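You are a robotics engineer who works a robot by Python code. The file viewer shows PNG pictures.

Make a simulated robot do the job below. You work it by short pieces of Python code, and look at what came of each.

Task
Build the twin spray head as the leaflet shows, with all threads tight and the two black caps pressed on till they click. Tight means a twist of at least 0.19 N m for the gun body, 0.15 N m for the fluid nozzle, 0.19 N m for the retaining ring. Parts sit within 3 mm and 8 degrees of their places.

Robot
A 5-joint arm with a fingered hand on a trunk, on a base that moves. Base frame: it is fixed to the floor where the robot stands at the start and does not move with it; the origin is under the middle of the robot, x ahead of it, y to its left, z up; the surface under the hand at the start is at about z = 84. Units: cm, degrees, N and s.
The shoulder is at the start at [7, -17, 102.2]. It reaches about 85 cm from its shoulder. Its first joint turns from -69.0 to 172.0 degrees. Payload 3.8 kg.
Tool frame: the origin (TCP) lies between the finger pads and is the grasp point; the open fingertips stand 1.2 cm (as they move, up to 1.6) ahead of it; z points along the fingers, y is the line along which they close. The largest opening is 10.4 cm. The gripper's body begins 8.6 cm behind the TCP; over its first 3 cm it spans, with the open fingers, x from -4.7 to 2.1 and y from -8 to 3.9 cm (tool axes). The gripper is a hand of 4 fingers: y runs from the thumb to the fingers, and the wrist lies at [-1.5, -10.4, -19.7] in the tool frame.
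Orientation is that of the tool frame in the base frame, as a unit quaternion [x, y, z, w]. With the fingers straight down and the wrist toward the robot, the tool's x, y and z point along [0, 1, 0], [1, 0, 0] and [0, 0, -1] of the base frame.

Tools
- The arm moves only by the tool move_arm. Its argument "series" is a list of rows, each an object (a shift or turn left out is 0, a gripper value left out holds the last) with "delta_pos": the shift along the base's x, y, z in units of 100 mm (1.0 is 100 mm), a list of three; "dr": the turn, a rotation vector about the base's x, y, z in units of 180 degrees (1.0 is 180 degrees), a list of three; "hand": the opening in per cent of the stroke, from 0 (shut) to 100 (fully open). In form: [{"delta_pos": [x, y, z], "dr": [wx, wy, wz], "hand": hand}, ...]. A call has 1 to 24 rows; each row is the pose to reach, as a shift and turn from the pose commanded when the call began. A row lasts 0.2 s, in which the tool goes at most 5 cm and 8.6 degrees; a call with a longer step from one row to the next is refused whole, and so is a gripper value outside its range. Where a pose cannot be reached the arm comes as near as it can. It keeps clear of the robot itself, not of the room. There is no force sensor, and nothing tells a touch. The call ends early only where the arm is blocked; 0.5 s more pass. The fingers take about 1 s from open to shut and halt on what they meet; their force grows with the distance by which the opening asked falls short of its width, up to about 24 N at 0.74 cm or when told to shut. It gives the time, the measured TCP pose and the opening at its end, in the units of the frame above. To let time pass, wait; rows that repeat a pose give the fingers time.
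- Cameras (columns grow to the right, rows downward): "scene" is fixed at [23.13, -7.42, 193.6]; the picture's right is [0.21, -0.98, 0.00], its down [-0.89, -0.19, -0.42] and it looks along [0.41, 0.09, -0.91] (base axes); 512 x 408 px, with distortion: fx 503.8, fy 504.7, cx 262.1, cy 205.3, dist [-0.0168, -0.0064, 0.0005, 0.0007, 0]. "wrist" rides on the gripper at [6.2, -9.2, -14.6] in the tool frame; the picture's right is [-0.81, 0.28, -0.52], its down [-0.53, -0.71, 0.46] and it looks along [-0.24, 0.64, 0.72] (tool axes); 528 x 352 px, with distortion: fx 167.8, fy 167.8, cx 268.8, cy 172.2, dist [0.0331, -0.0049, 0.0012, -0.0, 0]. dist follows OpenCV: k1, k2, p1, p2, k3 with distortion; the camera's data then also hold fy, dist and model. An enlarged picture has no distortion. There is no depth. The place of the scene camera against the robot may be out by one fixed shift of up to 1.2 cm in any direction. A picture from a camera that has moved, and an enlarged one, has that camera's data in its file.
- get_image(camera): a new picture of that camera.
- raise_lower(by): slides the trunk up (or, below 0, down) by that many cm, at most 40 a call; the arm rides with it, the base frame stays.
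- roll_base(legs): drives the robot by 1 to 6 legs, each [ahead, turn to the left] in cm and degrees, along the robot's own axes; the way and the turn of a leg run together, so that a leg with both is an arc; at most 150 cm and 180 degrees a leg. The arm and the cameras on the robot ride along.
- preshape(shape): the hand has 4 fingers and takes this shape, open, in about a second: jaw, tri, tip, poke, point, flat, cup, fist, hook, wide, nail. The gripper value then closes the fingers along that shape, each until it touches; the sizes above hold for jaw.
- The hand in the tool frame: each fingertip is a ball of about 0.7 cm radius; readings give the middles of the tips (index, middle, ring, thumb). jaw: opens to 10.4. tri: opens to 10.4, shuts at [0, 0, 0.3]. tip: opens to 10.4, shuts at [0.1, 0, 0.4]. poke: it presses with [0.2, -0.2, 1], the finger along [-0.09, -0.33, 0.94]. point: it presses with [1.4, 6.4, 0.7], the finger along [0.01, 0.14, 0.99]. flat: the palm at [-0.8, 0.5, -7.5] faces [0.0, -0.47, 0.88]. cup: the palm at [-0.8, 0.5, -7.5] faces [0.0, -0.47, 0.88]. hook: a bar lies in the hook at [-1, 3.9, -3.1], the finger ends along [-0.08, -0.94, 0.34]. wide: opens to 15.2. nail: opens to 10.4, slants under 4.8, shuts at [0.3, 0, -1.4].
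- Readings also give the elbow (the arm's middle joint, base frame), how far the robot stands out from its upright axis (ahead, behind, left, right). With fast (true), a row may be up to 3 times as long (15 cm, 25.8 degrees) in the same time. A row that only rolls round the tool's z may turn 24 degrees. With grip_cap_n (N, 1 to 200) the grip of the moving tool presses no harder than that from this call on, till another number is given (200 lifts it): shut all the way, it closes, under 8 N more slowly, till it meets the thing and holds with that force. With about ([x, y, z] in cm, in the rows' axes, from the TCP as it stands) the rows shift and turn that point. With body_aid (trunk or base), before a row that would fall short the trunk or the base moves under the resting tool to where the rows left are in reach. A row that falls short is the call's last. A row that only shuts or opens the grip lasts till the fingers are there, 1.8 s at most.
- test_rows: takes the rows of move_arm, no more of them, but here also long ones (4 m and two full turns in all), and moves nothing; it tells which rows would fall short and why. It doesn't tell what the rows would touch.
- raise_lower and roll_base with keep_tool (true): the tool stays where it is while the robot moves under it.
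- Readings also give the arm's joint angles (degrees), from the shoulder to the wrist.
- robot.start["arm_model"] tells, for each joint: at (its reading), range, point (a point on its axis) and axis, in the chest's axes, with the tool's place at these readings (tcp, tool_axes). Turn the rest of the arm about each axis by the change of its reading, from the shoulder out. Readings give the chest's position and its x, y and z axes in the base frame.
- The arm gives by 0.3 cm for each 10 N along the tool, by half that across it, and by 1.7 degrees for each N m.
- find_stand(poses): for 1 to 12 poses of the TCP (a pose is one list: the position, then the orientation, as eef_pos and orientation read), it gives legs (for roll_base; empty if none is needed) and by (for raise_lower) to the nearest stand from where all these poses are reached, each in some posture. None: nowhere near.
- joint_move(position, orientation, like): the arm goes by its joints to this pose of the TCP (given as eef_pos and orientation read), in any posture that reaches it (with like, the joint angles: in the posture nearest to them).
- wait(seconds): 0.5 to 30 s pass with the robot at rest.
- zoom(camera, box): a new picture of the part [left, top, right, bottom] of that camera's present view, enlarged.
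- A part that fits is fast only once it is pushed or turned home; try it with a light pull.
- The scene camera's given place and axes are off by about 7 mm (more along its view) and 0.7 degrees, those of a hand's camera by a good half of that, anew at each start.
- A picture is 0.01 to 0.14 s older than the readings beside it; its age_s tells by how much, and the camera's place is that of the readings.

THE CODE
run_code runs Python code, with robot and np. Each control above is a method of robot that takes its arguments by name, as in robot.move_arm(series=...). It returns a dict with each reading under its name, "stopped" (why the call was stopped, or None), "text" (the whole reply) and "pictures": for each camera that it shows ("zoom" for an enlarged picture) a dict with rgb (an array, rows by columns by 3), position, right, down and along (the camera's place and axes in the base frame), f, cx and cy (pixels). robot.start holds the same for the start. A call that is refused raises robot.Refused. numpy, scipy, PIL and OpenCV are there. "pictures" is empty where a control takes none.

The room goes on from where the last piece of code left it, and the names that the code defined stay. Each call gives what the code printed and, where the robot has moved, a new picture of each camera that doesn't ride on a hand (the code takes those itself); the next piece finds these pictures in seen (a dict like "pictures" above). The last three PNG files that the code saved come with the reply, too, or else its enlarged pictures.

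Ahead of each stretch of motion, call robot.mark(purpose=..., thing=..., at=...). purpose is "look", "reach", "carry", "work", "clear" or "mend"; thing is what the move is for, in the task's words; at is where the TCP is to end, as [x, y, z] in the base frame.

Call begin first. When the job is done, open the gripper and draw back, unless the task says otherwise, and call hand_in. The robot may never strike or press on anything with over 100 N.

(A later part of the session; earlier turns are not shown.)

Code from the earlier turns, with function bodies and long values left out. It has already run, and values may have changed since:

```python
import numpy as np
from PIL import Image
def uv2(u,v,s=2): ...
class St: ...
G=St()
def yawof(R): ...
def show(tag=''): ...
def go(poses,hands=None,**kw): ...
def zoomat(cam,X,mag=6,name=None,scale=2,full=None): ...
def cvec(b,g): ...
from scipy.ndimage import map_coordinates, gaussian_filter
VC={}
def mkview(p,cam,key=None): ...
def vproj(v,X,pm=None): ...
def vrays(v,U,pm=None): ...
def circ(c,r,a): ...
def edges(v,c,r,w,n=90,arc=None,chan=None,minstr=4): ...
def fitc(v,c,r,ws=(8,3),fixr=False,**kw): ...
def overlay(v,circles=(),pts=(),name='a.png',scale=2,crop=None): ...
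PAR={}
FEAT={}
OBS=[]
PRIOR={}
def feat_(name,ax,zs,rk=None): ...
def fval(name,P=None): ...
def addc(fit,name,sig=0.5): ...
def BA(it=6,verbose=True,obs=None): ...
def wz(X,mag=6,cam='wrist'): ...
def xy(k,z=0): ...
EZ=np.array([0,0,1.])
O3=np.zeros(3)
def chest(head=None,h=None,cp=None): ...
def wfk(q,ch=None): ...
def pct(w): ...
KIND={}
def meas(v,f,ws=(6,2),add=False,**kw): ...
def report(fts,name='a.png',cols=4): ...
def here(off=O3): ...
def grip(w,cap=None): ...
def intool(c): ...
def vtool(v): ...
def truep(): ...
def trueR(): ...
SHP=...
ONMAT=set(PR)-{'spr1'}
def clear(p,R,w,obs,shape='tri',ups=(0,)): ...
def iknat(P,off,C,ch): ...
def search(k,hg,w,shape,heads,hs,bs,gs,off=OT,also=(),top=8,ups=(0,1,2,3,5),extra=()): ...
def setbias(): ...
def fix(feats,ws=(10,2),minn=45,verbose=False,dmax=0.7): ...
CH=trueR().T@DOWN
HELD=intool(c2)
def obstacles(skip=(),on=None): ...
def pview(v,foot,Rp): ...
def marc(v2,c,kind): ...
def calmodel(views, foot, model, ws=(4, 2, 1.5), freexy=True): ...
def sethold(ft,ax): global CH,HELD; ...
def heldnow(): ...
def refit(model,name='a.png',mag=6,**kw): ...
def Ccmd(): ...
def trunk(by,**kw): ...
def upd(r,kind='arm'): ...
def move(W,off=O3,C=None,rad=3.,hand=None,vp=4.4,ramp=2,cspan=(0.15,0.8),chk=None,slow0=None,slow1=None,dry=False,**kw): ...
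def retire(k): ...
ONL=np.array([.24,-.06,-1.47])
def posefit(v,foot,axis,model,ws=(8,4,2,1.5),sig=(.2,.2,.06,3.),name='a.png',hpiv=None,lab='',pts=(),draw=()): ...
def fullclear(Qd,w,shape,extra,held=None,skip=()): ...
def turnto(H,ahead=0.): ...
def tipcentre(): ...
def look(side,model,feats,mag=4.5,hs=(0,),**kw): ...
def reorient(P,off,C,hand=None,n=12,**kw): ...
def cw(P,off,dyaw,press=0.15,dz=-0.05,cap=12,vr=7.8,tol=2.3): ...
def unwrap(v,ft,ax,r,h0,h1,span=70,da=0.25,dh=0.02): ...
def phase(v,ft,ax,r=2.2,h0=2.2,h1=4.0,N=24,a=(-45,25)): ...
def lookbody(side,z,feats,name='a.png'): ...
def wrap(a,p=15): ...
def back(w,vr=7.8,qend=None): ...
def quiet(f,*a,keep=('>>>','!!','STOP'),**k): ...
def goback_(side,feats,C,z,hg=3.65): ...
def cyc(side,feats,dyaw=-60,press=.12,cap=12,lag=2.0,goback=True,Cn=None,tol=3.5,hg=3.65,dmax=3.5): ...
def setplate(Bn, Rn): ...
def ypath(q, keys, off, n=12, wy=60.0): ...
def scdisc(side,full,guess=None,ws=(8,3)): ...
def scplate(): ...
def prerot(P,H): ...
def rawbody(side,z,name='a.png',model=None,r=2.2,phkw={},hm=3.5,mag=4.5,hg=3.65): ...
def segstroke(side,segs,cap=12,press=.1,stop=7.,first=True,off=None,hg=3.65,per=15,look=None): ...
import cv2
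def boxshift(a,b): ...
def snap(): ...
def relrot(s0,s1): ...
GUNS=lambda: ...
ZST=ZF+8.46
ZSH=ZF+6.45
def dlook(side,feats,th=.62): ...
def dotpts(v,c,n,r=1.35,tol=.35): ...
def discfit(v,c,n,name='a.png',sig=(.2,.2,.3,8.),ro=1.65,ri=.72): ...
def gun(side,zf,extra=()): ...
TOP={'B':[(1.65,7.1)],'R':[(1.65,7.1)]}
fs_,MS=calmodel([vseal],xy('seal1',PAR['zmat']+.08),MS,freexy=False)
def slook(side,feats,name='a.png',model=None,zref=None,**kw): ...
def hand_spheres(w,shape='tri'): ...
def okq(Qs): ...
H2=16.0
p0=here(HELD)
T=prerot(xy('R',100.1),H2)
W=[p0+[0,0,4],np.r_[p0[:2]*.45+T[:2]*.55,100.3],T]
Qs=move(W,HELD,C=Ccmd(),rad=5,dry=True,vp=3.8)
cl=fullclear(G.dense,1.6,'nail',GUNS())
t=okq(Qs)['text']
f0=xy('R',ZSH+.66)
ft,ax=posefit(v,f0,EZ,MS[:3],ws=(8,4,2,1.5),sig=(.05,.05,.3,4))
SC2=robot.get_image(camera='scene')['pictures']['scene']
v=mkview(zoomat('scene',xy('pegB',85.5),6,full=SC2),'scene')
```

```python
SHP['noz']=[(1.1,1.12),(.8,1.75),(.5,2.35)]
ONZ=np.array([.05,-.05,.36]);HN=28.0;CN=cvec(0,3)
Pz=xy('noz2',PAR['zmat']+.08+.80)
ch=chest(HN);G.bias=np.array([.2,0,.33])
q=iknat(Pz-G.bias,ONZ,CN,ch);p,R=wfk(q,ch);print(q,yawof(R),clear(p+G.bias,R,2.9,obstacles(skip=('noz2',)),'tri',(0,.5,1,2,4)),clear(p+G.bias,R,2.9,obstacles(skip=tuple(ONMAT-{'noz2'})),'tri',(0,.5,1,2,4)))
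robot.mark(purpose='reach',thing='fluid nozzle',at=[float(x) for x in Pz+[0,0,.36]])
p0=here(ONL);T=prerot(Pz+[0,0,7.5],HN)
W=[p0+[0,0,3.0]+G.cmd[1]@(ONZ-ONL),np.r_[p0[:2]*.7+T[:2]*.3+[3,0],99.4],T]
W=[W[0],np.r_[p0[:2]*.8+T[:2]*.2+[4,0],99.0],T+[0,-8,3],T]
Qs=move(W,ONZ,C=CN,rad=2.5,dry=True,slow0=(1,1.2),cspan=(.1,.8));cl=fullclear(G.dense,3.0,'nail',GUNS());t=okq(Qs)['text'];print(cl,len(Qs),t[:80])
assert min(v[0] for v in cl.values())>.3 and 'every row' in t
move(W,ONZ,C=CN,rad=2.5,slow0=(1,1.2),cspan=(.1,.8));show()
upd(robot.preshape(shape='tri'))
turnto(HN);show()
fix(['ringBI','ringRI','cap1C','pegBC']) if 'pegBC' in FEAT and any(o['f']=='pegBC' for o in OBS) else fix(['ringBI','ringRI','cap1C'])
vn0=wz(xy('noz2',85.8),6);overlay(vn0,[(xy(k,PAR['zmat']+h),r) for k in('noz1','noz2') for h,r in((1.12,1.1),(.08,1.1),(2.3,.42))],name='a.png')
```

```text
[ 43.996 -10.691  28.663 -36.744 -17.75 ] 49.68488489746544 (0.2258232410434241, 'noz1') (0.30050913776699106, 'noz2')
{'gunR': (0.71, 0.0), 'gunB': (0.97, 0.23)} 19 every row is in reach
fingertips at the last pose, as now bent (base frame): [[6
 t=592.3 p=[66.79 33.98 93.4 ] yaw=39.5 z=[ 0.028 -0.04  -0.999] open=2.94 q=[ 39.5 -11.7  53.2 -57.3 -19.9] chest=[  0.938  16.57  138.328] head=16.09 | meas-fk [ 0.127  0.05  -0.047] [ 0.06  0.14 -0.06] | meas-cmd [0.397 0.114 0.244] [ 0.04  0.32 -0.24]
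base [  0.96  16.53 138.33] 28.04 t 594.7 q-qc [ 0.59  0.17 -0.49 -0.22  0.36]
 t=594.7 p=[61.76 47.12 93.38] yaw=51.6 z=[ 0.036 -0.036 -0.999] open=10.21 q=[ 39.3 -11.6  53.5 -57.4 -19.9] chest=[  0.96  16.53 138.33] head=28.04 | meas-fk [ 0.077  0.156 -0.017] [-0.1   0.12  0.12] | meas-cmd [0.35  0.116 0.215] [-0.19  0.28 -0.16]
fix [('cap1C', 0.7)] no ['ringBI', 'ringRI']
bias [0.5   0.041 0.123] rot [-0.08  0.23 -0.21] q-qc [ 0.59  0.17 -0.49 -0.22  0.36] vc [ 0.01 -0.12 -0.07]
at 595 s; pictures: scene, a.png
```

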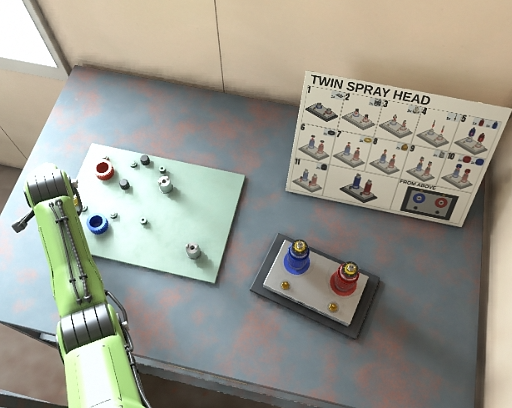

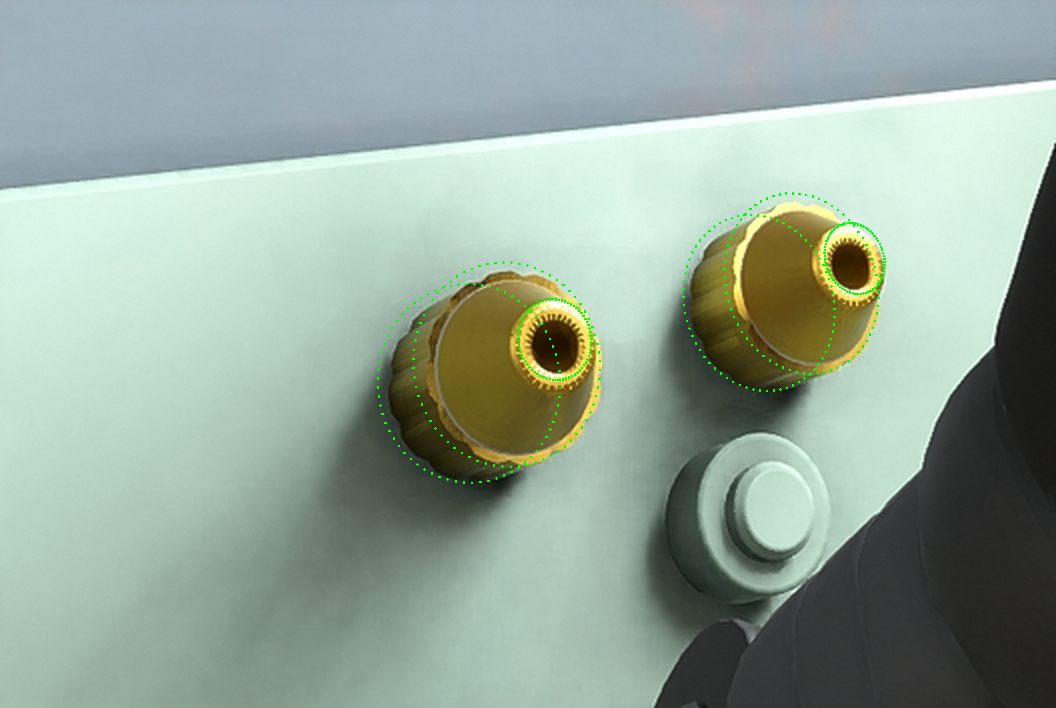

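```python
OBS[:]=[o for o in OBS if not(o['v']['key']==len(G.log) and o['f']=='cap1C')];VC[len(G.log)]=np.zeros(6)
OBS[:]=[o for o in OBS if o['f'] not in('noz1T','noz2T','pegBT')]
vsc=mkview(zoomat('scene',xy('pegB',85.5),6,full=SC2),'scene') if False else v
print(vsc['cam'])
PAR.update(hnozT=2.2,rnozH=.28,hnozK=1.25,rnozK=.92,rnozO=.47)
for k in('noz1','noz2'):
    feat_(k+'H',k,['zmat','hnozT'],'rnozH');feat_(k+'K',k,['zmat','hnozK'],'rnozK');KIND[k+'K']='near'
P2={'w':{'noz2':(555,346),'noz1':(850,267),'pegB':(776,511)},'s':{'noz2':(329,566),'noz1':(392,382),'pegB':(506,479)}}
for k in('noz1','noz2','pegB'):
    A=[];b=[]
    for vv,u in((vn0,P2['w'][k]),(vsc,P2['s'][k])):
        o,D=vrays(vv,uv2(*u));d=D[0]/np.linalg.norm(D[0]);M=np.eye(3)-np.outer(d,d);A.append(M);b.append(M@o)
    X=np.linalg.lstsq(np.concatenate(A),np.concatenate(b),rcond=None)[0];print(k,X-xy(k,PAR['zmat']),(np.concatenate(A)@X-np.concatenate(b)).round(2))
fts=[meas(vv,f,ws=(5,2)) for vv in(vn0,vsc) for f in('noz1H','noz2H','noz1K','noz2K','pegBC')]
report(fts,cols=5);print(FEAT['pegBC'],PAR['hpeg'],PAR['rpegT'])
```

```text
scene
noz1 [0.019 0.049 2.135] [-0.03 -0.03 -0.03  0.03  0.03  0.03]
noz2 [0.081 0.081 2.042] [-0.05 -0.02 -0.03  0.05  0.02  0.03]
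pegB [0.055 0.062 1.041] [-0.04 -0.02 -0.03  0.04  0.02  0.03]
0 noz1H 229 d [0.033 0.086] r 0.280 dr 0.000 n 87 rms 0.22
1 noz2H 229 d [0.067 0.086] r 0.279 dr -0.001 n 88 rms 0.23
2 noz1K 229 d [0.003 0.056] r 0.944 dr 0.024 n 81 rms 0.14
3 noz2K 229 d [0.112 0.021] r 1.034 dr 0.114 n 56 rms 0.33
4 pegBC 229 d [0.093 0.099] r 0.445 dr -0.025 n 67 rms 0.19
5 noz1H scene d [-0.026 -0.003] r 0.285 dr 0.005 n 87 rms 0.21
6 noz2H scene d [-0.009  0.003] r 0.286 dr 0.006 n 90 rms 0.16
7 noz1K scene d [-0.057 -0.049] r 0.927 dr 0.007 n 86 rms 0.16
8 noz2K scene d [-0.04  -0.036] r 0.927 dr 0.007 n 81 rms 0.09
9 pegBC scene d [0.011 0.043] r 0.444 dr -0.026 n 68 rms 0.17
('pegB', ['zmat', 'hpeg'], 'rpegT') 1.1217433879396628 0.47
at 595 s; pictures: a.png
```

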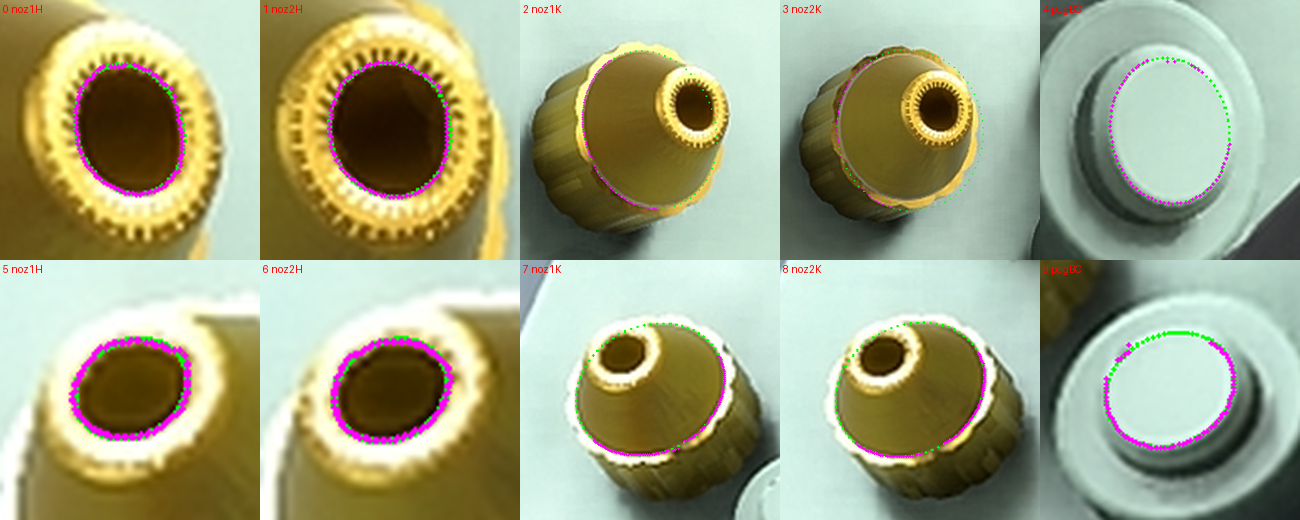

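```python
for i,t in enumerate(fts):
    if i!=3: addc(t,t['f'],.4)
BA(4);setbias()
print({k:round(PAR[k],3) for k in('hnozT','hnozK','rnozH','rnozK','hpeg')},xy('noz1'),xy('noz2'),{k:round(G.sd[k],3) for k in('hnozT','hnozK','noz2.x')})
zm=PAR['zmat']+.08
MN=[[PAR['hnozT']-.08,PAR['rnozH'],None,None],[PAR['hnozK']-.08,PAR['rnozK'],(95,265),None],[0.,1.02,(105,255),None],[PAR['hnozT']-.1,.48,(100,260),None]]
fn,MN=calmodel([vn0],xy('noz2',zm),MN,freexy=False);print(MN)
posefit(vn0,fn,EZ,MN,ws=(2,1.5),draw=[(MN[1][0],1.04)])
```

```text
scene [-1.143 -0.301  1.198  0.491  0.32   0.234] +- [0.08 0.07 0.06 0.04 0.04 0.02]
wrist [ 0.059 -0.148  0.916 -0.387 -0.062 -0.249] +- [0.02 0.02 0.02 0.02 0.02 0.02]
bad [('c1@c1_old120', 'look', 1.2), ('c1@c1_old120', 'start', 1.4), ('bodyRT@bodyR_old124', 'start', 1.4), ('pis1T', 'start', 1.6), ('seal1T@seal1_old210', 5, 1.3), ('spr2T', 6, 1.7)] median 0.25
bias [0.425 0.135 0.162] rot [-0.07  0.22 -0.19] q-qc [ 0.59  0.17 -0.49 -0.22  0.36] vc [-0.07 -0.03 -0.03]
{'hnozT': np.float64(2.062), 'hnozK': np.float64(1.034), 'rnozH': np.float64(0.281), 'rnozK': np.float64(0.936), 'hpeg': np.float64(1.056)} [65.597 47.308  0.   ] [61.602 47.102  0.   ] {'hnozT': np.float64(0.139), 'hnozK': np.float64(0.141), 'noz2.x': np.float64(0.039)}
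[[np.float64(1.987), np.float64(0.28), None, None], [np.float64(0.953), np.float64(0.947), (95, 265), None], [np.float64(-0.131), np.float64(1.046), (105, 255), None], [np.float64(1.938), np.float64(0.494), (100, 260), None]]
 moved [ 0.004 -0.002 -0.011] piv [ 0.004  0.001 -0.011] axis [0.    0.002 1.   ] tilt 0.1 inliers [55, 54, 42, 41] []
at 595 s; pictures: a.png
```

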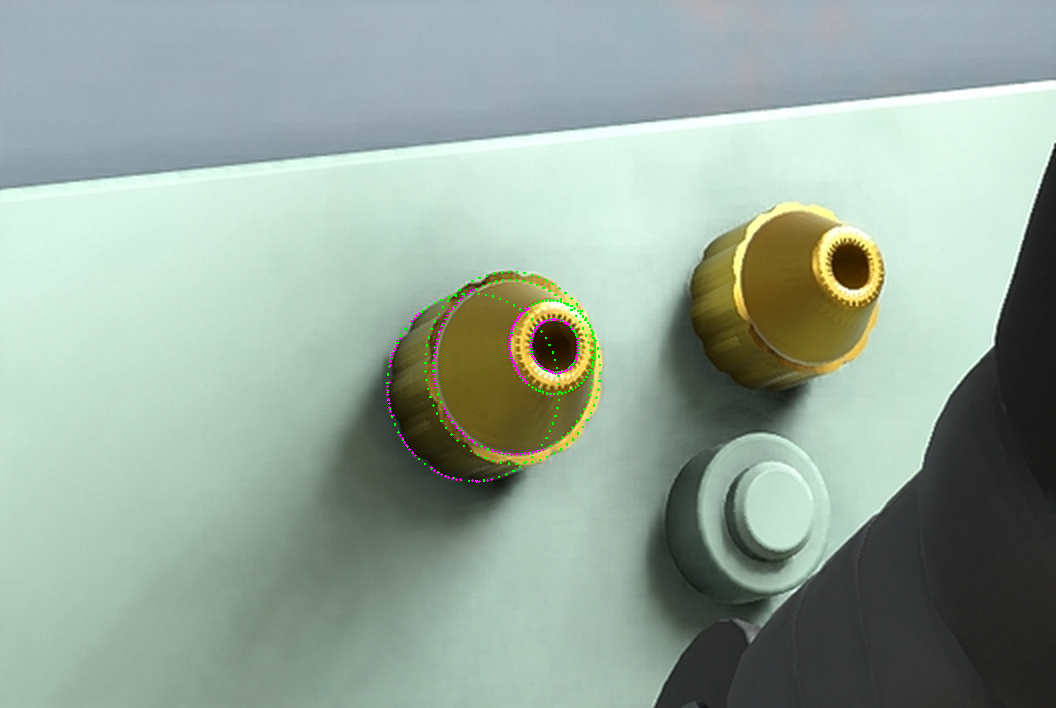

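```python
PAR.update(hfoot=.08,rnozB=1.046);PRIOR['hfoot']=(.08,.01)
for k in('noz1','noz2'): feat_(k+'B',k,['zmat','hfoot'],'rnozB');KIND[k+'B']='near'
for vv in(vn0,vsc):
    for k in('noz1','noz2'):
        c,r=fval(k+'B');E=edges(vv,c,r,6,60,marc(pview(vv,c,np.eye(3)),O3,(110,250)),[.33]*3);addc(dict(v=vv,E=E),k+'B',.8)
BA(4,False);setbias();print([(o['f'],round(o['rms'],2)) for o in OBS[-4:]],{k:round(PAR[k],3) for k in('hnozT','hnozK','rnozB','hpeg')},xy('noz1'),xy('noz2'))
MN=[[2.118,.28,None,None],[1.084,.947,(95,265),None],[0,1.046,(105,255),None],[2.069,.494,(100,260),None]]
SHP['noz']=[(1.05,1.17),(.75,1.7),(.5,2.25)]
Pz=xy('noz2',zm+.80)
G.bias=np.array([.33,.08,.3])
go([G.cmd],[pct(2.9)])
move([Pz+[0,0,4],Pz+[0,0,1.35]],ONZ,vp=2,rad=1,slow1=(1,.7));show();print(G.st['fingertips'])
fix(['noz2H','noz1H','pegBC']);print(here(ONZ)-Pz)
v=wz(xy('noz2',85.8),5);overlay(v,[(xy('noz2',zm+h),r) for h,r,_,_ in MN],name='a.png')
```

```text
bias [0.417 0.114 0.192] rot [-0.07  0.23 -0.19] q-qc [ 0.59  0.17 -0.49 -0.22  0.36] vc [-0.07 -0.05 -0.  ]
[('noz1B', 1.38), ('noz2B', 0.69), ('noz1B', 1.01), ('noz2B', 0.38)] {'hnozT': np.float64(2.192), 'hnozK': np.float64(1.165), 'rnozB': np.float64(1.038), 'hpeg': np.float64(1.184)} [65.574 47.282  0.   ] [61.583 47.075  0.   ]
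 t=598.9 p=[61.69 47.09 87.15] yaw=50.0 z=[ 0.033 -0.038 -0.999] open=3.09 q=[ 42.5 -10.8  35.  -42.1 -18.1] chest=[  0.947  16.563 138.32 ] head=28.02 | meas-fk [ 0.137  0.083 -0.03 ] [-0.01 -0.02  0.04] | meas-cmd [0.381 0.076 0.114] [-0.23  0.4  -0.26]
[[0.86, 2.05, 0.36], [-0.89, 2.23, 0.4], [-2.51, -0.75, -5.56], [-0.03, -2.28, 0.31]]
fix [] no ['noz2H', 'noz1H', 'pegBC']
bias [ 0.463 -0.088  0.154] rot [-0.26  0.28 -0.3 ] q-qc [ 1.02  0.14 -1.42  0.    0.5 ] vc [0. 0. 0.]
[ 0.133 -0.168  1.204]
at 599 s; pictures: scene, a.png
```

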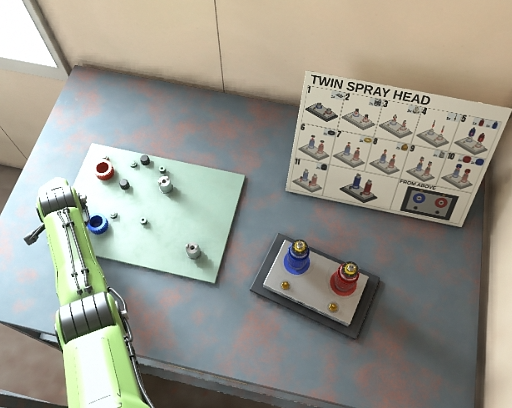

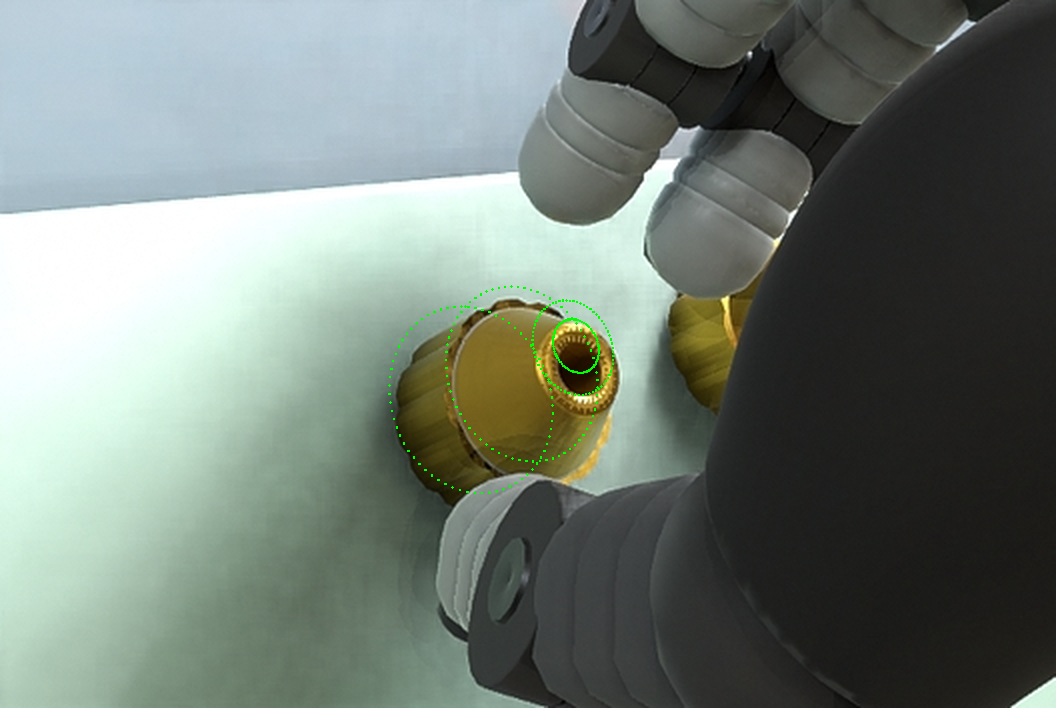

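```python
def darkhole(v,c,r,span=.6):
    # centre of a dark round hole near c (radius r) by template search on the plane
    g=gaussian_filter(np.asarray(v['rgb']).astype(np.float32).mean(2),1.);a=np.linspace(0,6.283,24,endpoint=False);best=(-1e9,None)
    D=np.array([(x,y,0) for x in np.arange(-span,span,.03) for y in np.arange(-span,span,.03)])
    def s(rr):
        U=vproj(v,(circ(c,rr,a)[None]+D[:,None]).reshape(-1,3));return map_coordinates(g,[U[:,1],U[:,0]],order=1,mode='nearest').reshape(len(D),-1)
    sc=np.percentile(s(r*1.35)-s(r*.65),25,axis=1);return c+D[sc.argmax()]
def fixhole(f,mag=6,add=True):
    c,r=fval(f);v=wz(c,mag);c2=darkhole(v,c,r);t=fitc(v,c2,r,ws=(3,2),fixr=True);print(f,(t['c']-c).round(3),t['n'],round(t['rms'],2))
    if add and t['n']>45 and t['rms']<.5: addc(t,f,.4);BA(3,False);setbias()
    return t
fixhole('noz2H');print(here(ONZ)-Pz)
v=wz(xy('noz2',85.8),5);ft,ax=posefit(v,xy('noz2',zm),EZ,MN,ws=(4,2,1.5),sig=(.1,.1,.1,.3));print(intool(ft+[0,0,.8]))
```

```text
noz2H [ 0.032 -0.217  0.   ] 73 0.47
bias [0.437 0.084 0.177] rot [-0.24  0.27 -0.28] q-qc [ 1.02  0.14 -1.42  0.    0.5 ] vc [-0.03  0.17  0.02]
[0.107 0.004 1.227]
 moved [ 0.067  0.007 -0.11 ] piv [ 0.063  0.01  -0.11 ] axis [-0.003  0.002  1.   ] tilt 0.2 inliers [48, 47, 34, 54] []
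[ 0.138 -0.106  1.695]
at 599 s; pictures: a.png
```

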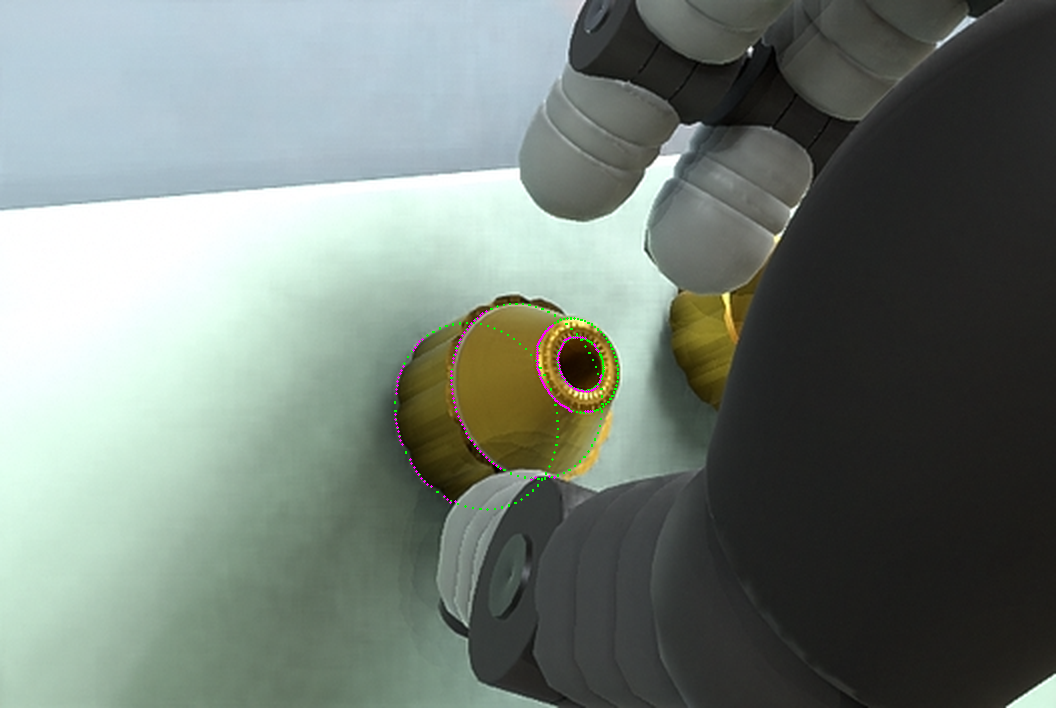

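```python
trunk(-1.3);show()
fixhole('noz2H');print(here(ONZ)-Pz)
v=wz(xy('noz2',85.8),5);ft,ax=posefit(v,xy('noz2',zm),EZ,MN,ws=(4,2,1.5),sig=(.1,.1,.1,.3));print(intool(ft+[0,0,.8]),G.st['fingertips'])
```

```text
trunk 138.32 -> 137.0 t 599.7
 t=599.7 p=[61.7  47.33 86.07] yaw=50.0 z=[ 0.035 -0.032 -0.999] open=3.09 q=[ 42.4 -10.9  35.5 -42.2 -18.2] chest=[  0.97   16.57  137.015] head=28.01 | meas-fk [ 0.076  0.166 -0.021] [ 0.11  0.11 -0.04] | meas-cmd [0.365 0.313 0.344] [ 0.1   0.28 -0.24]
noz2H [-0.006  0.061  0.   ] 70 0.33
bias [0.379 0.167 0.366] rot [-0.04  0.13 -0.28] q-qc [ 0.92  0.04 -0.92 -0.1   0.4 ] vc [ 0.01 -0.05 -0.01]
[0.075 0.09  0.106]
 moved [ 0.021  0.    -0.065] piv [ 0.019  0.001 -0.065] axis [-0.002  0.001  1.   ] tilt 0.1 inliers [40, 47, 32, 30] []
[ 0.031 -0.187  0.533] [[0.75, 2.11, 0.42], [-0.89, 2.23, 0.4], [-2.51, -0.75, -5.56], [-0.03, -2.28, 0.31]]
at 600 s; pictures: scene, a.png
```

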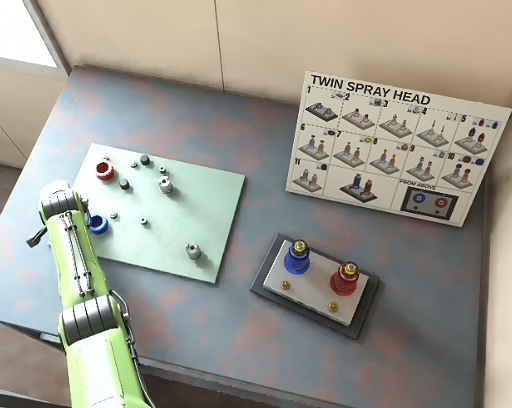

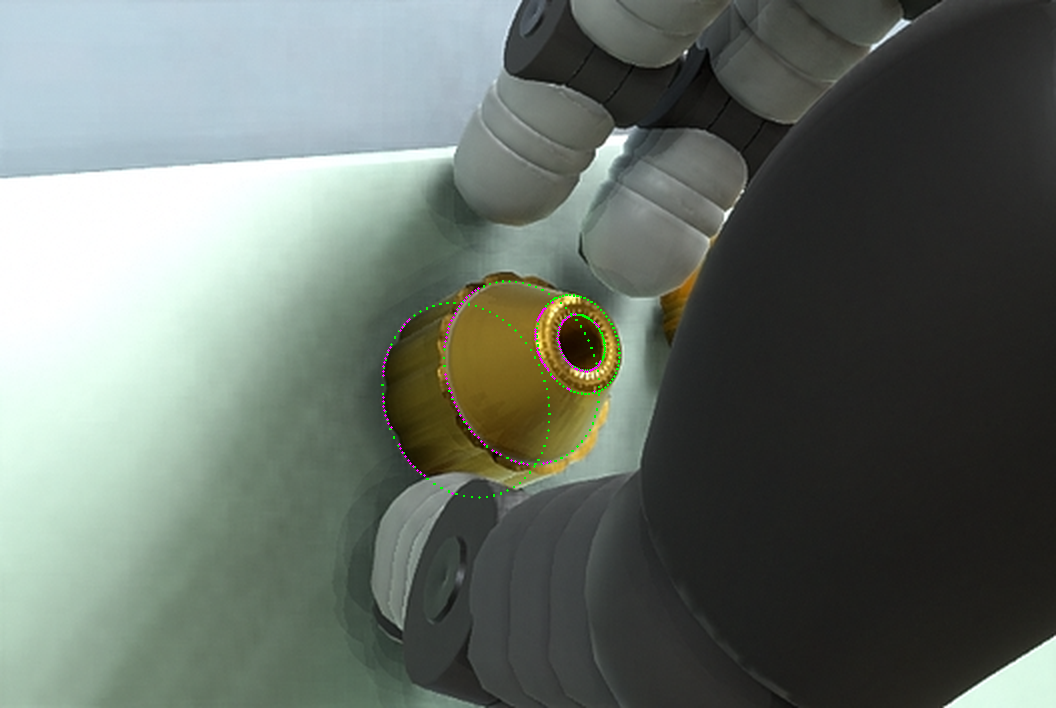

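```python
grip(0,7)
v=wz(xy('noz2',85.8),5);f0=truep()+trueR()@[.03,-.2,1.3];ft,ax=posefit(v,np.r_[f0[:2],zm],EZ,MN,sig=(.2,.2,.1,3),name='b.png');sethold(ft,ax)
retire('noz2');ONMAT.discard('noz2')
robot.mark(purpose='carry',thing='fluid nozzle',at=[float(x) for x in xy('B',98.9)])
trunk(148.4-G.cp[2]);show();print(G.st['fingertips'])
ft,ax=refit(MN,sig=(.2,.2,.15,5),ws=(12,6,3,1.5))
```

```text
opening 1.49 [[0.86, 1.3, 0.37], [-0.77, 1.46, 0.44], [-2.51, -0.75, -5.56], [-0.01, -1.74, 0.33]]
 moved [ 0.163  0.152 -0.003] piv [ 0.159  0.155 -0.003] axis [-0.003  0.003  1.   ] tilt 0.3 inliers [45, 40, 29, 40] []
HELD [0.007 0.021 1.37 ] CH [ 0.046 -0.001  0.999]
trunk 137.016 -> 148.35 t 602.8
 t=602.8 p=[61.69 47.13 97.16] yaw=50.0 z=[ 0.035 -0.034 -0.999] open=1.32 q=[ 42.5 -10.8  35.  -42.  -18.2] chest=[  1.     16.59  148.388] head=28.01 | meas-fk [ 0.047  0.092 -0.104] [ 0.19  0.03 -0.01] | meas-cmd [0.323 0.096 0.061] [-0.01  0.32 -0.24]
[[0.76, 1.35, 0.42], [-0.88, 1.31, 0.48], [-2.44, -0.54, -6.49], [0.05, -1.4, 0.25]]
 moved [ 0.18   0.091 -0.145] piv [ 0.222  0.135 -0.146] axis [0.032 0.04  0.999] tilt 2.9 inliers [47, 30, 23, 27] []
HELD [-0.065  0.207  1.518] CH [ 0.049 -0.047  0.998]
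at 603 s; pictures: scene, b.png, a.png
```

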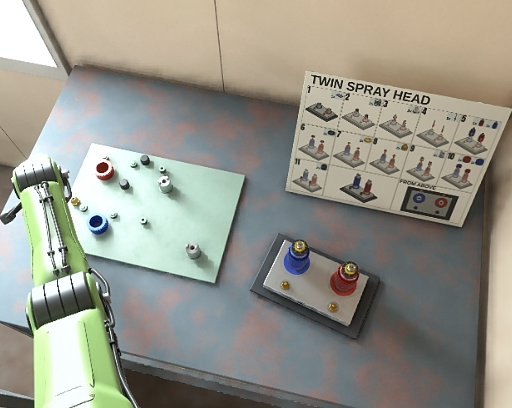

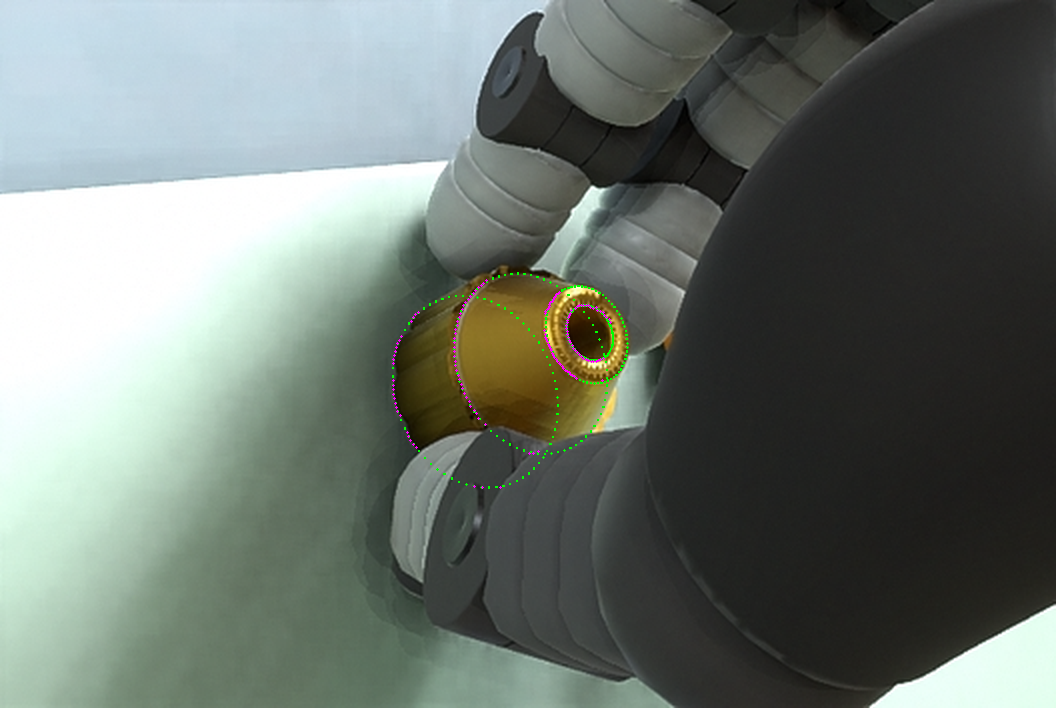

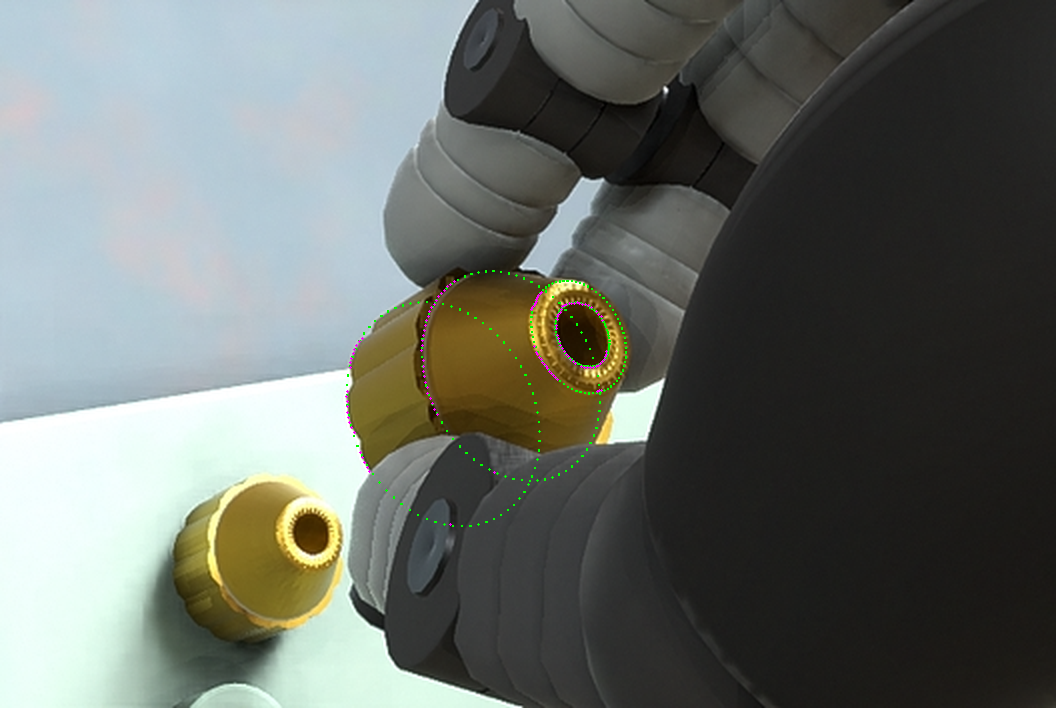

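```python
H0=HELD.copy();C0_=CH.copy();va=G.v
upd(robot.wait(seconds=0.5));print(G.st['time_s'],G.st['opening'],G.st['fingertips'])
ft,ax=refit(MN,sig=(.2,.2,.15,5),ws=(6,3,1.5));print((HELD-H0).round(3),(CH-C0_).round(3))
```

```text
603.3 1.39 [[0.87, 1.28, 0.45], [-0.88, 1.31, 0.48], [-2.61, -0.44, -6.56], [-0.04, -1.58, 0.29]]
 moved [ 0.03  -0.039 -0.032] piv [ 0.047 -0.036 -0.033] axis [0.044 0.043 0.998] tilt 3.5 inliers [46, 34, 24, 26] []
HELD [-0.112  0.197  1.553] CH [ 0.058 -0.057  0.997]
[-0.046 -0.01   0.035] [ 0.009 -0.01  -0.001]
at 603 s; pictures: scene, a.png
```

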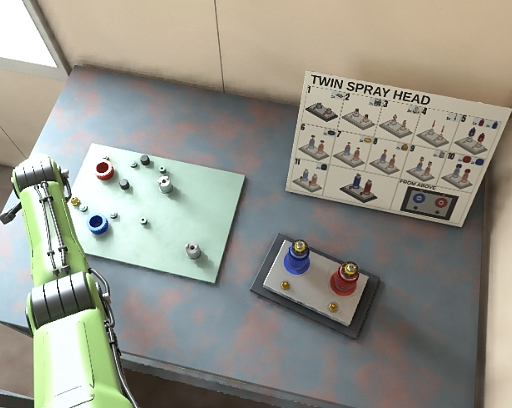

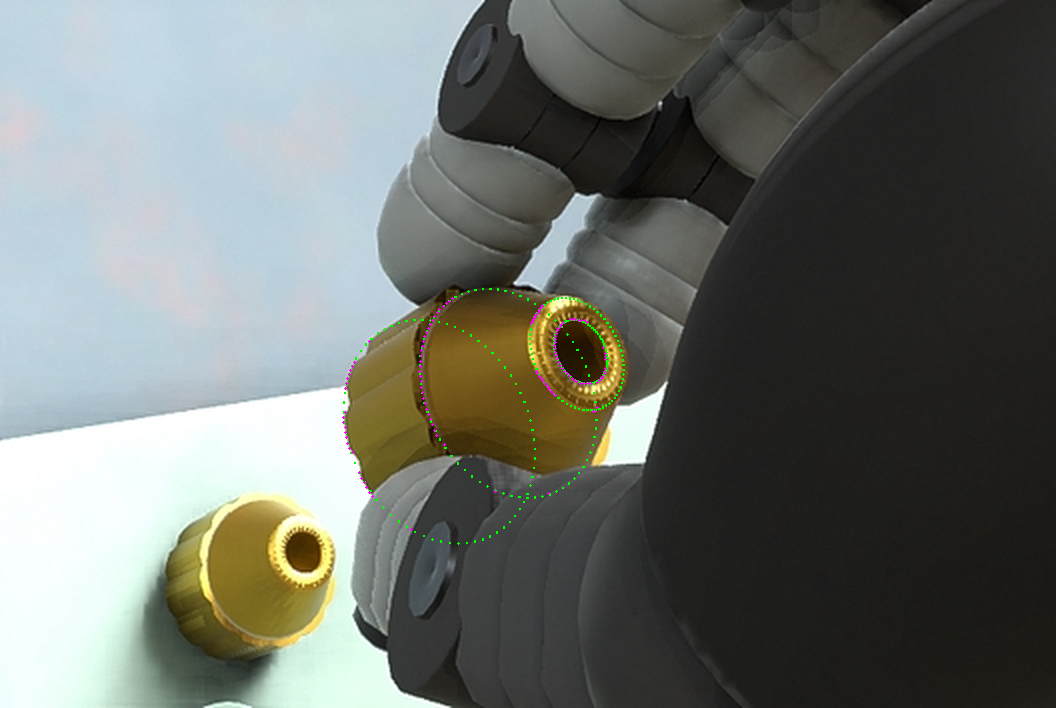

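```python
vb=G.v;print(va['f'],vb['f'],va['cx']-vb['cx'],va['cy']-vb['cy'])
def alignto(a,b):
    s=b['f']/a['f'];M=np.array([[s,0,b['cx']-s*a['cx']],[0,s,b['cy']-s*a['cy']]],np.float32)
    return cv2.warpAffine(np.asarray(b['rgb']).astype('uint8'),M,(a['rgb'].shape[1],a['rgb'].shape[0]),flags=cv2.INTER_CUBIC|cv2.WARP_INVERSE_MAP)
A_=np.asarray(va['rgb']).astype('uint8');B_=alignto(va,vb)
ga,gb=[cv2.cvtColor(x,cv2.COLOR_RGB2GRAY) for x in(A_,B_)]
im=np.stack([ga,gb,gb],-1)[60:330,150:360];im=np.clip(im.astype(float)*1.6,0,255).astype('uint8')
Image.fromarray(im).resize((840,1080),Image.LANCZOS).save('a.png')
```

```text
1009.4 1009.4 2.8999999999999773 -6.5
at 603 s; pictures: a.png
```

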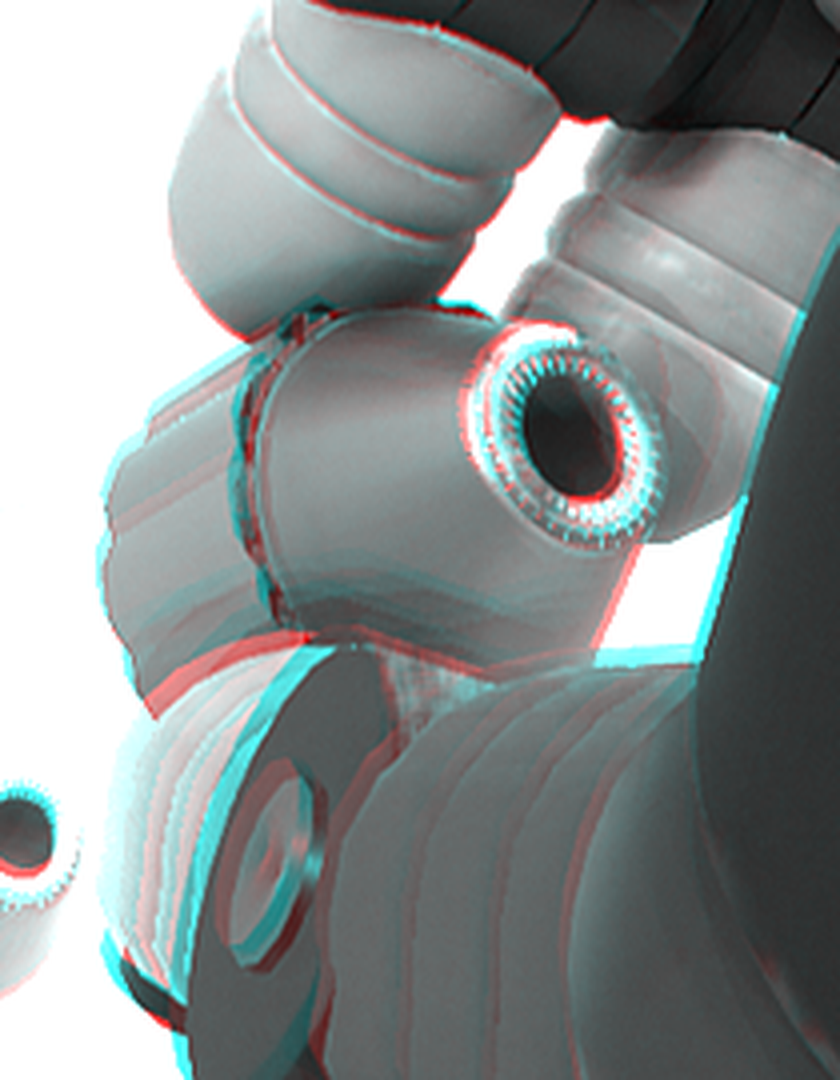

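```python
G.bias=np.array([.15,0,.25])
p0=here(HELD);T=xy('B',99.35)
W=[np.r_[p0[:2]*.5+T[:2]*.5,100.2],T+[0,1.5,.7],T]
Qs=move(W,HELD,C=Ccmd(),rad=4,dry=True,vp=4.2);cl=fullclear(G.dense,1.4,'tri',GUNS());t=okq(Qs)['text'];print(cl,G.dense[-1],len(Qs),t[:60])
assert min(v[0] for v in cl.values())>.5 and 'every row' in t
move(W,HELD,C=Ccmd(),rad=4,vp=4.2);show();print(G.st['fingertips'])
ft,ax=slook('B',['discB','discR'],model=MN)
```

```text
{'gunB': (1.28, 0.99)} [ -5.48   39.184  97.356 -77.748  69.78 ] 17 every row is in reach
fingertips at the last pose, as now be
 t=607.1 p=[ 60.89  -6.26 100.58] yaw=-34.4 z=[ 0.013 -0.084 -0.996] open=1.4 q=[ -4.6  39.   96.7 -78.2  69.3] chest=[  1.048  16.618 148.377] head=28.00 | meas-fk [ 0.208  0.058 -0.146] [0.1  0.06 0.1 ] | meas-cmd [ 0.545  0.05  -0.049] [-0.03  0.29 -0.25]
[[0.87, 1.28, 0.45], [-0.92, 1.3, 0.3], [-2.61, -0.44, -6.56], [-0.04, -1.58, 0.29]]
fix [('discB', 0.3)] no ['discR']
bias [ 0.353 -0.006  0.066] rot [-0.22  0.19 -0.35] q-qc [ 0.88 -0.18 -0.66 -0.45 -0.48] vc [-0.02  0.02  0.01]
 moved [-0.042 -0.038 -0.054] piv [-0.037  0.004 -0.055] axis [0.003 0.039 0.999] tilt 2.3 inliers [52, 35, 19, 20] []
HELD [-0.163  0.18   1.609] CH [ 0.03  -0.042  0.999]
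bottom off [ 0.153 -0.051  0.923]
at 607 s; pictures: scene, a.png
```

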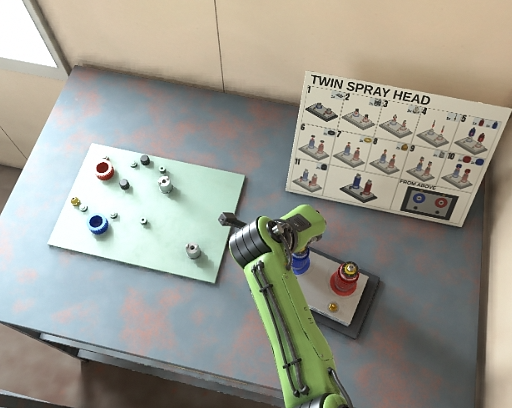

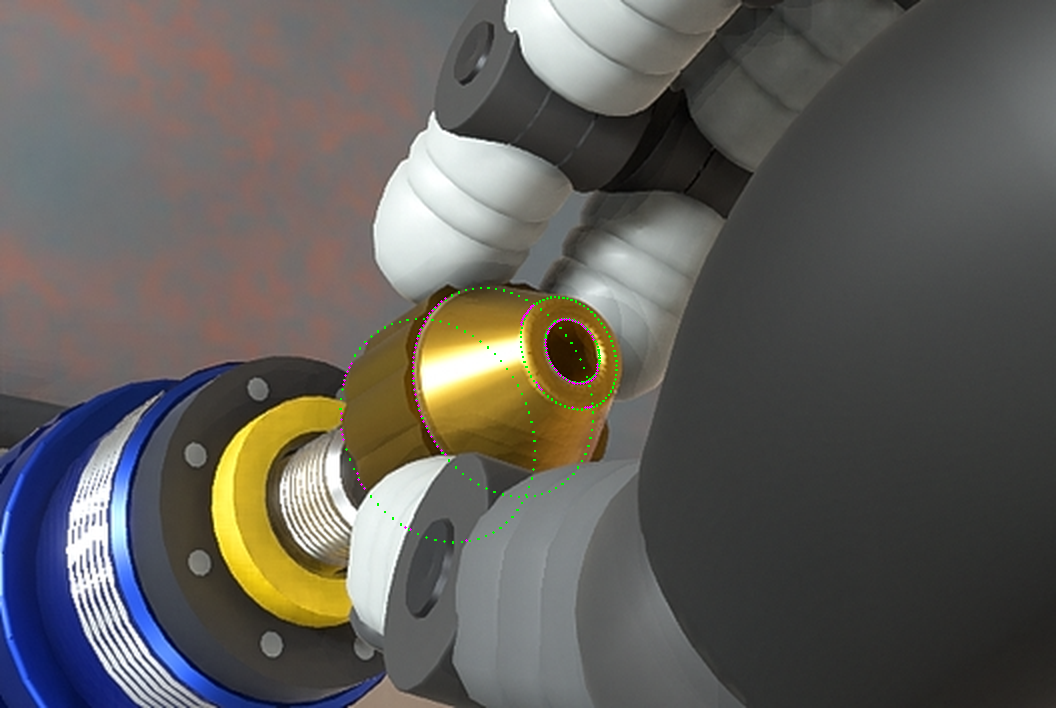

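```python
vnow=G.v
def toolfit(vv,h0,c0,model,sig,name=None,ws=(6,3,1.5,1.5)):
    p,R=vtool(vv);ft,ax=quiet(posefit,vv,p+R@h0,-R@np.array(c0),model,ws=ws,sig=sig,name=name);return R.T@(ft-p),-R.T@ax
for nm,vv in(('closing',v),('lifted',va),('waited',vb),('now',vnow)):
    for sz in(1.,.01):
        h,c_=toolfit(vv,np.array([-.02,.03,1.37]),[.04,-.02,1.],MN,(.5,.5,sz,5));print(nm,sz,h.round(3),c_.round(3),'axis at z=.4',(h-(h[2]-.4)*c_)[:2].round(3))
print(tipcentre())
for l in G.log[-6:]: print(l['time_s'],l['opening'],l['fingertips'])
```

```text
closing 1.0 [-0.056  0.129  1.59 ] [ 0.057 -0.012  0.998] axis at z=.4 [-0.124  0.144]
closing 0.01 [0.007 0.02  1.369] [ 0.046 -0.001  0.999] axis at z=.4 [-0.038  0.021]
lifted 1.0 [-0.101  0.265  1.644] [ 0.057 -0.056  0.997] axis at z=.4 [-0.171  0.334]
lifted 0.01 [-0.024  0.126  1.37 ] [ 0.04  -0.04   0.998] axis at z=.4 [-0.063  0.165]
waited 1.0 [-0.094  0.164  1.496] [ 0.055 -0.055  0.997] axis at z=.4 [-0.154  0.224]
waited 0.01 [-0.06   0.104  1.371] [ 0.047 -0.046  0.998] axis at z=.4 [-0.105  0.149]
now 1.0 [-0.165  0.184  1.615] [ 0.03  -0.041  0.999] axis at z=.4 [-0.201  0.234]
now 0.01 [-0.1    0.08   1.379] [ 0.014 -0.02   1.   ] axis at z=.4 [-0.114  0.1  ]
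(array([-0.039, -0.005,  0.347]), np.float64(1.5746053511190838))
598.9 3.09 [[0.86, 2.05, 0.36], [-0.89, 2.23, 0.4], [-2.51, -0.75, -5.56], [-0.03, -2.28, 0.31]]
599.7 3.09 [[0.75, 2.11, 0.42], [-0.89, 2.23, 0.4], [-2.51, -0.75, -5.56], [-0.03, -2.28, 0.31]]
600.8 1.49 [[0.86, 1.3, 0.37], [-0.77, 1.46, 0.44], [-2.51, -0.75, -5.56], [-0.01, -1.74, 0.33]]
602.8 1.32 [[0.76, 1.35, 0.42], [-0.88, 1.31, 0.48], [-2.44, -0.54, -6.49], [0.05, -1.4, 0.25]]
603.3 1.39 [[0.87, 1.28, 0.45], [-0.88, 1.31, 0.48], [-2.61, -0.44, -6.56], [-0.04, -1.58, 0.29]]
607.1 1.4 [[0.87, 1.28, 0.45], [-0.92, 1.3, 0.3], [-2.61, -0.44, -6.56], [-0.04, -1.58, 0.29]]
at 607 s; pictures: none, as the robot has not moved
```

```python
def nlook(side,feats,z=1.35,name='a.png'):
    global HELD,CH
    fix(feats);ft,ax=heldnow();G.v=wz(ft+ax,6)
    HELD,CH=toolfit(G.v,np.r_[HELD[:2],z],CH,MN,(.3,.3,.01,4),name=name);ft,ax=heldnow()
    print('HELD',HELD.round(3),CH.round(3),'foot off',(ft-xy(side,ZST)).round(3),'tilt',ax[:2].round(3));return ft,ax
HELD=np.array([-.09,.065,1.35]);CH=np.array([.012,-.018,1.])
ft,ax=nlook('B',[])
G.bias=G.bias+[-.06,0,.06]
move([xy('B',98.85),xy('B',ZST+.25)],HELD,C=Ccmd(),vp=.5,rad=.2,cspan=(0,.7),ramp=1);show()
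ft,ax=nlook('B',['discB'])
```

```text
fix [('discB', 0.3)] no []
bias [ 0.353 -0.006  0.066] rot [-0.22  0.19 -0.35] q-qc [ 0.88 -0.18 -0.66 -0.45 -0.48] vc [-0.02  0.02  0.01]
HELD [-0.093  0.061  1.352] [ 0.012 -0.022  1.   ] foot off [0.09  0.097 1.168] tilt [-0.003  0.065]
 t=608.2 p=[60.7  -6.52 99.78] yaw=-45.6 z=[ 0.009 -0.022 -1.   ] open=1.4 q=[ -2.   37.4  93.6 -82.3  77.9] chest=[  1.073  16.627 148.374] head=28.00 | meas-fk [ 0.027 -0.074 -0.119] [-0.03  0.01 -0.02] | meas-cmd [ 0.361 -0.022  0.116] [-0.08  0.13 -0.43]
fix [('discB', 0.2)] no []
bias [0.334 0.052 0.173] rot [-0.15  0.23 -0.52] q-qc [ 0.84 -0.09 -0.4  -0.61 -0.27] vc [ 0.01 -0.06 -0.04]
HELD [-0.093  0.065  1.351] [ 0.013 -0.023  1.   ] foot off [0.038 0.051 0.299] tilt [-0.001 -0.003]
at 608 s; pictures: scene, a.png
```

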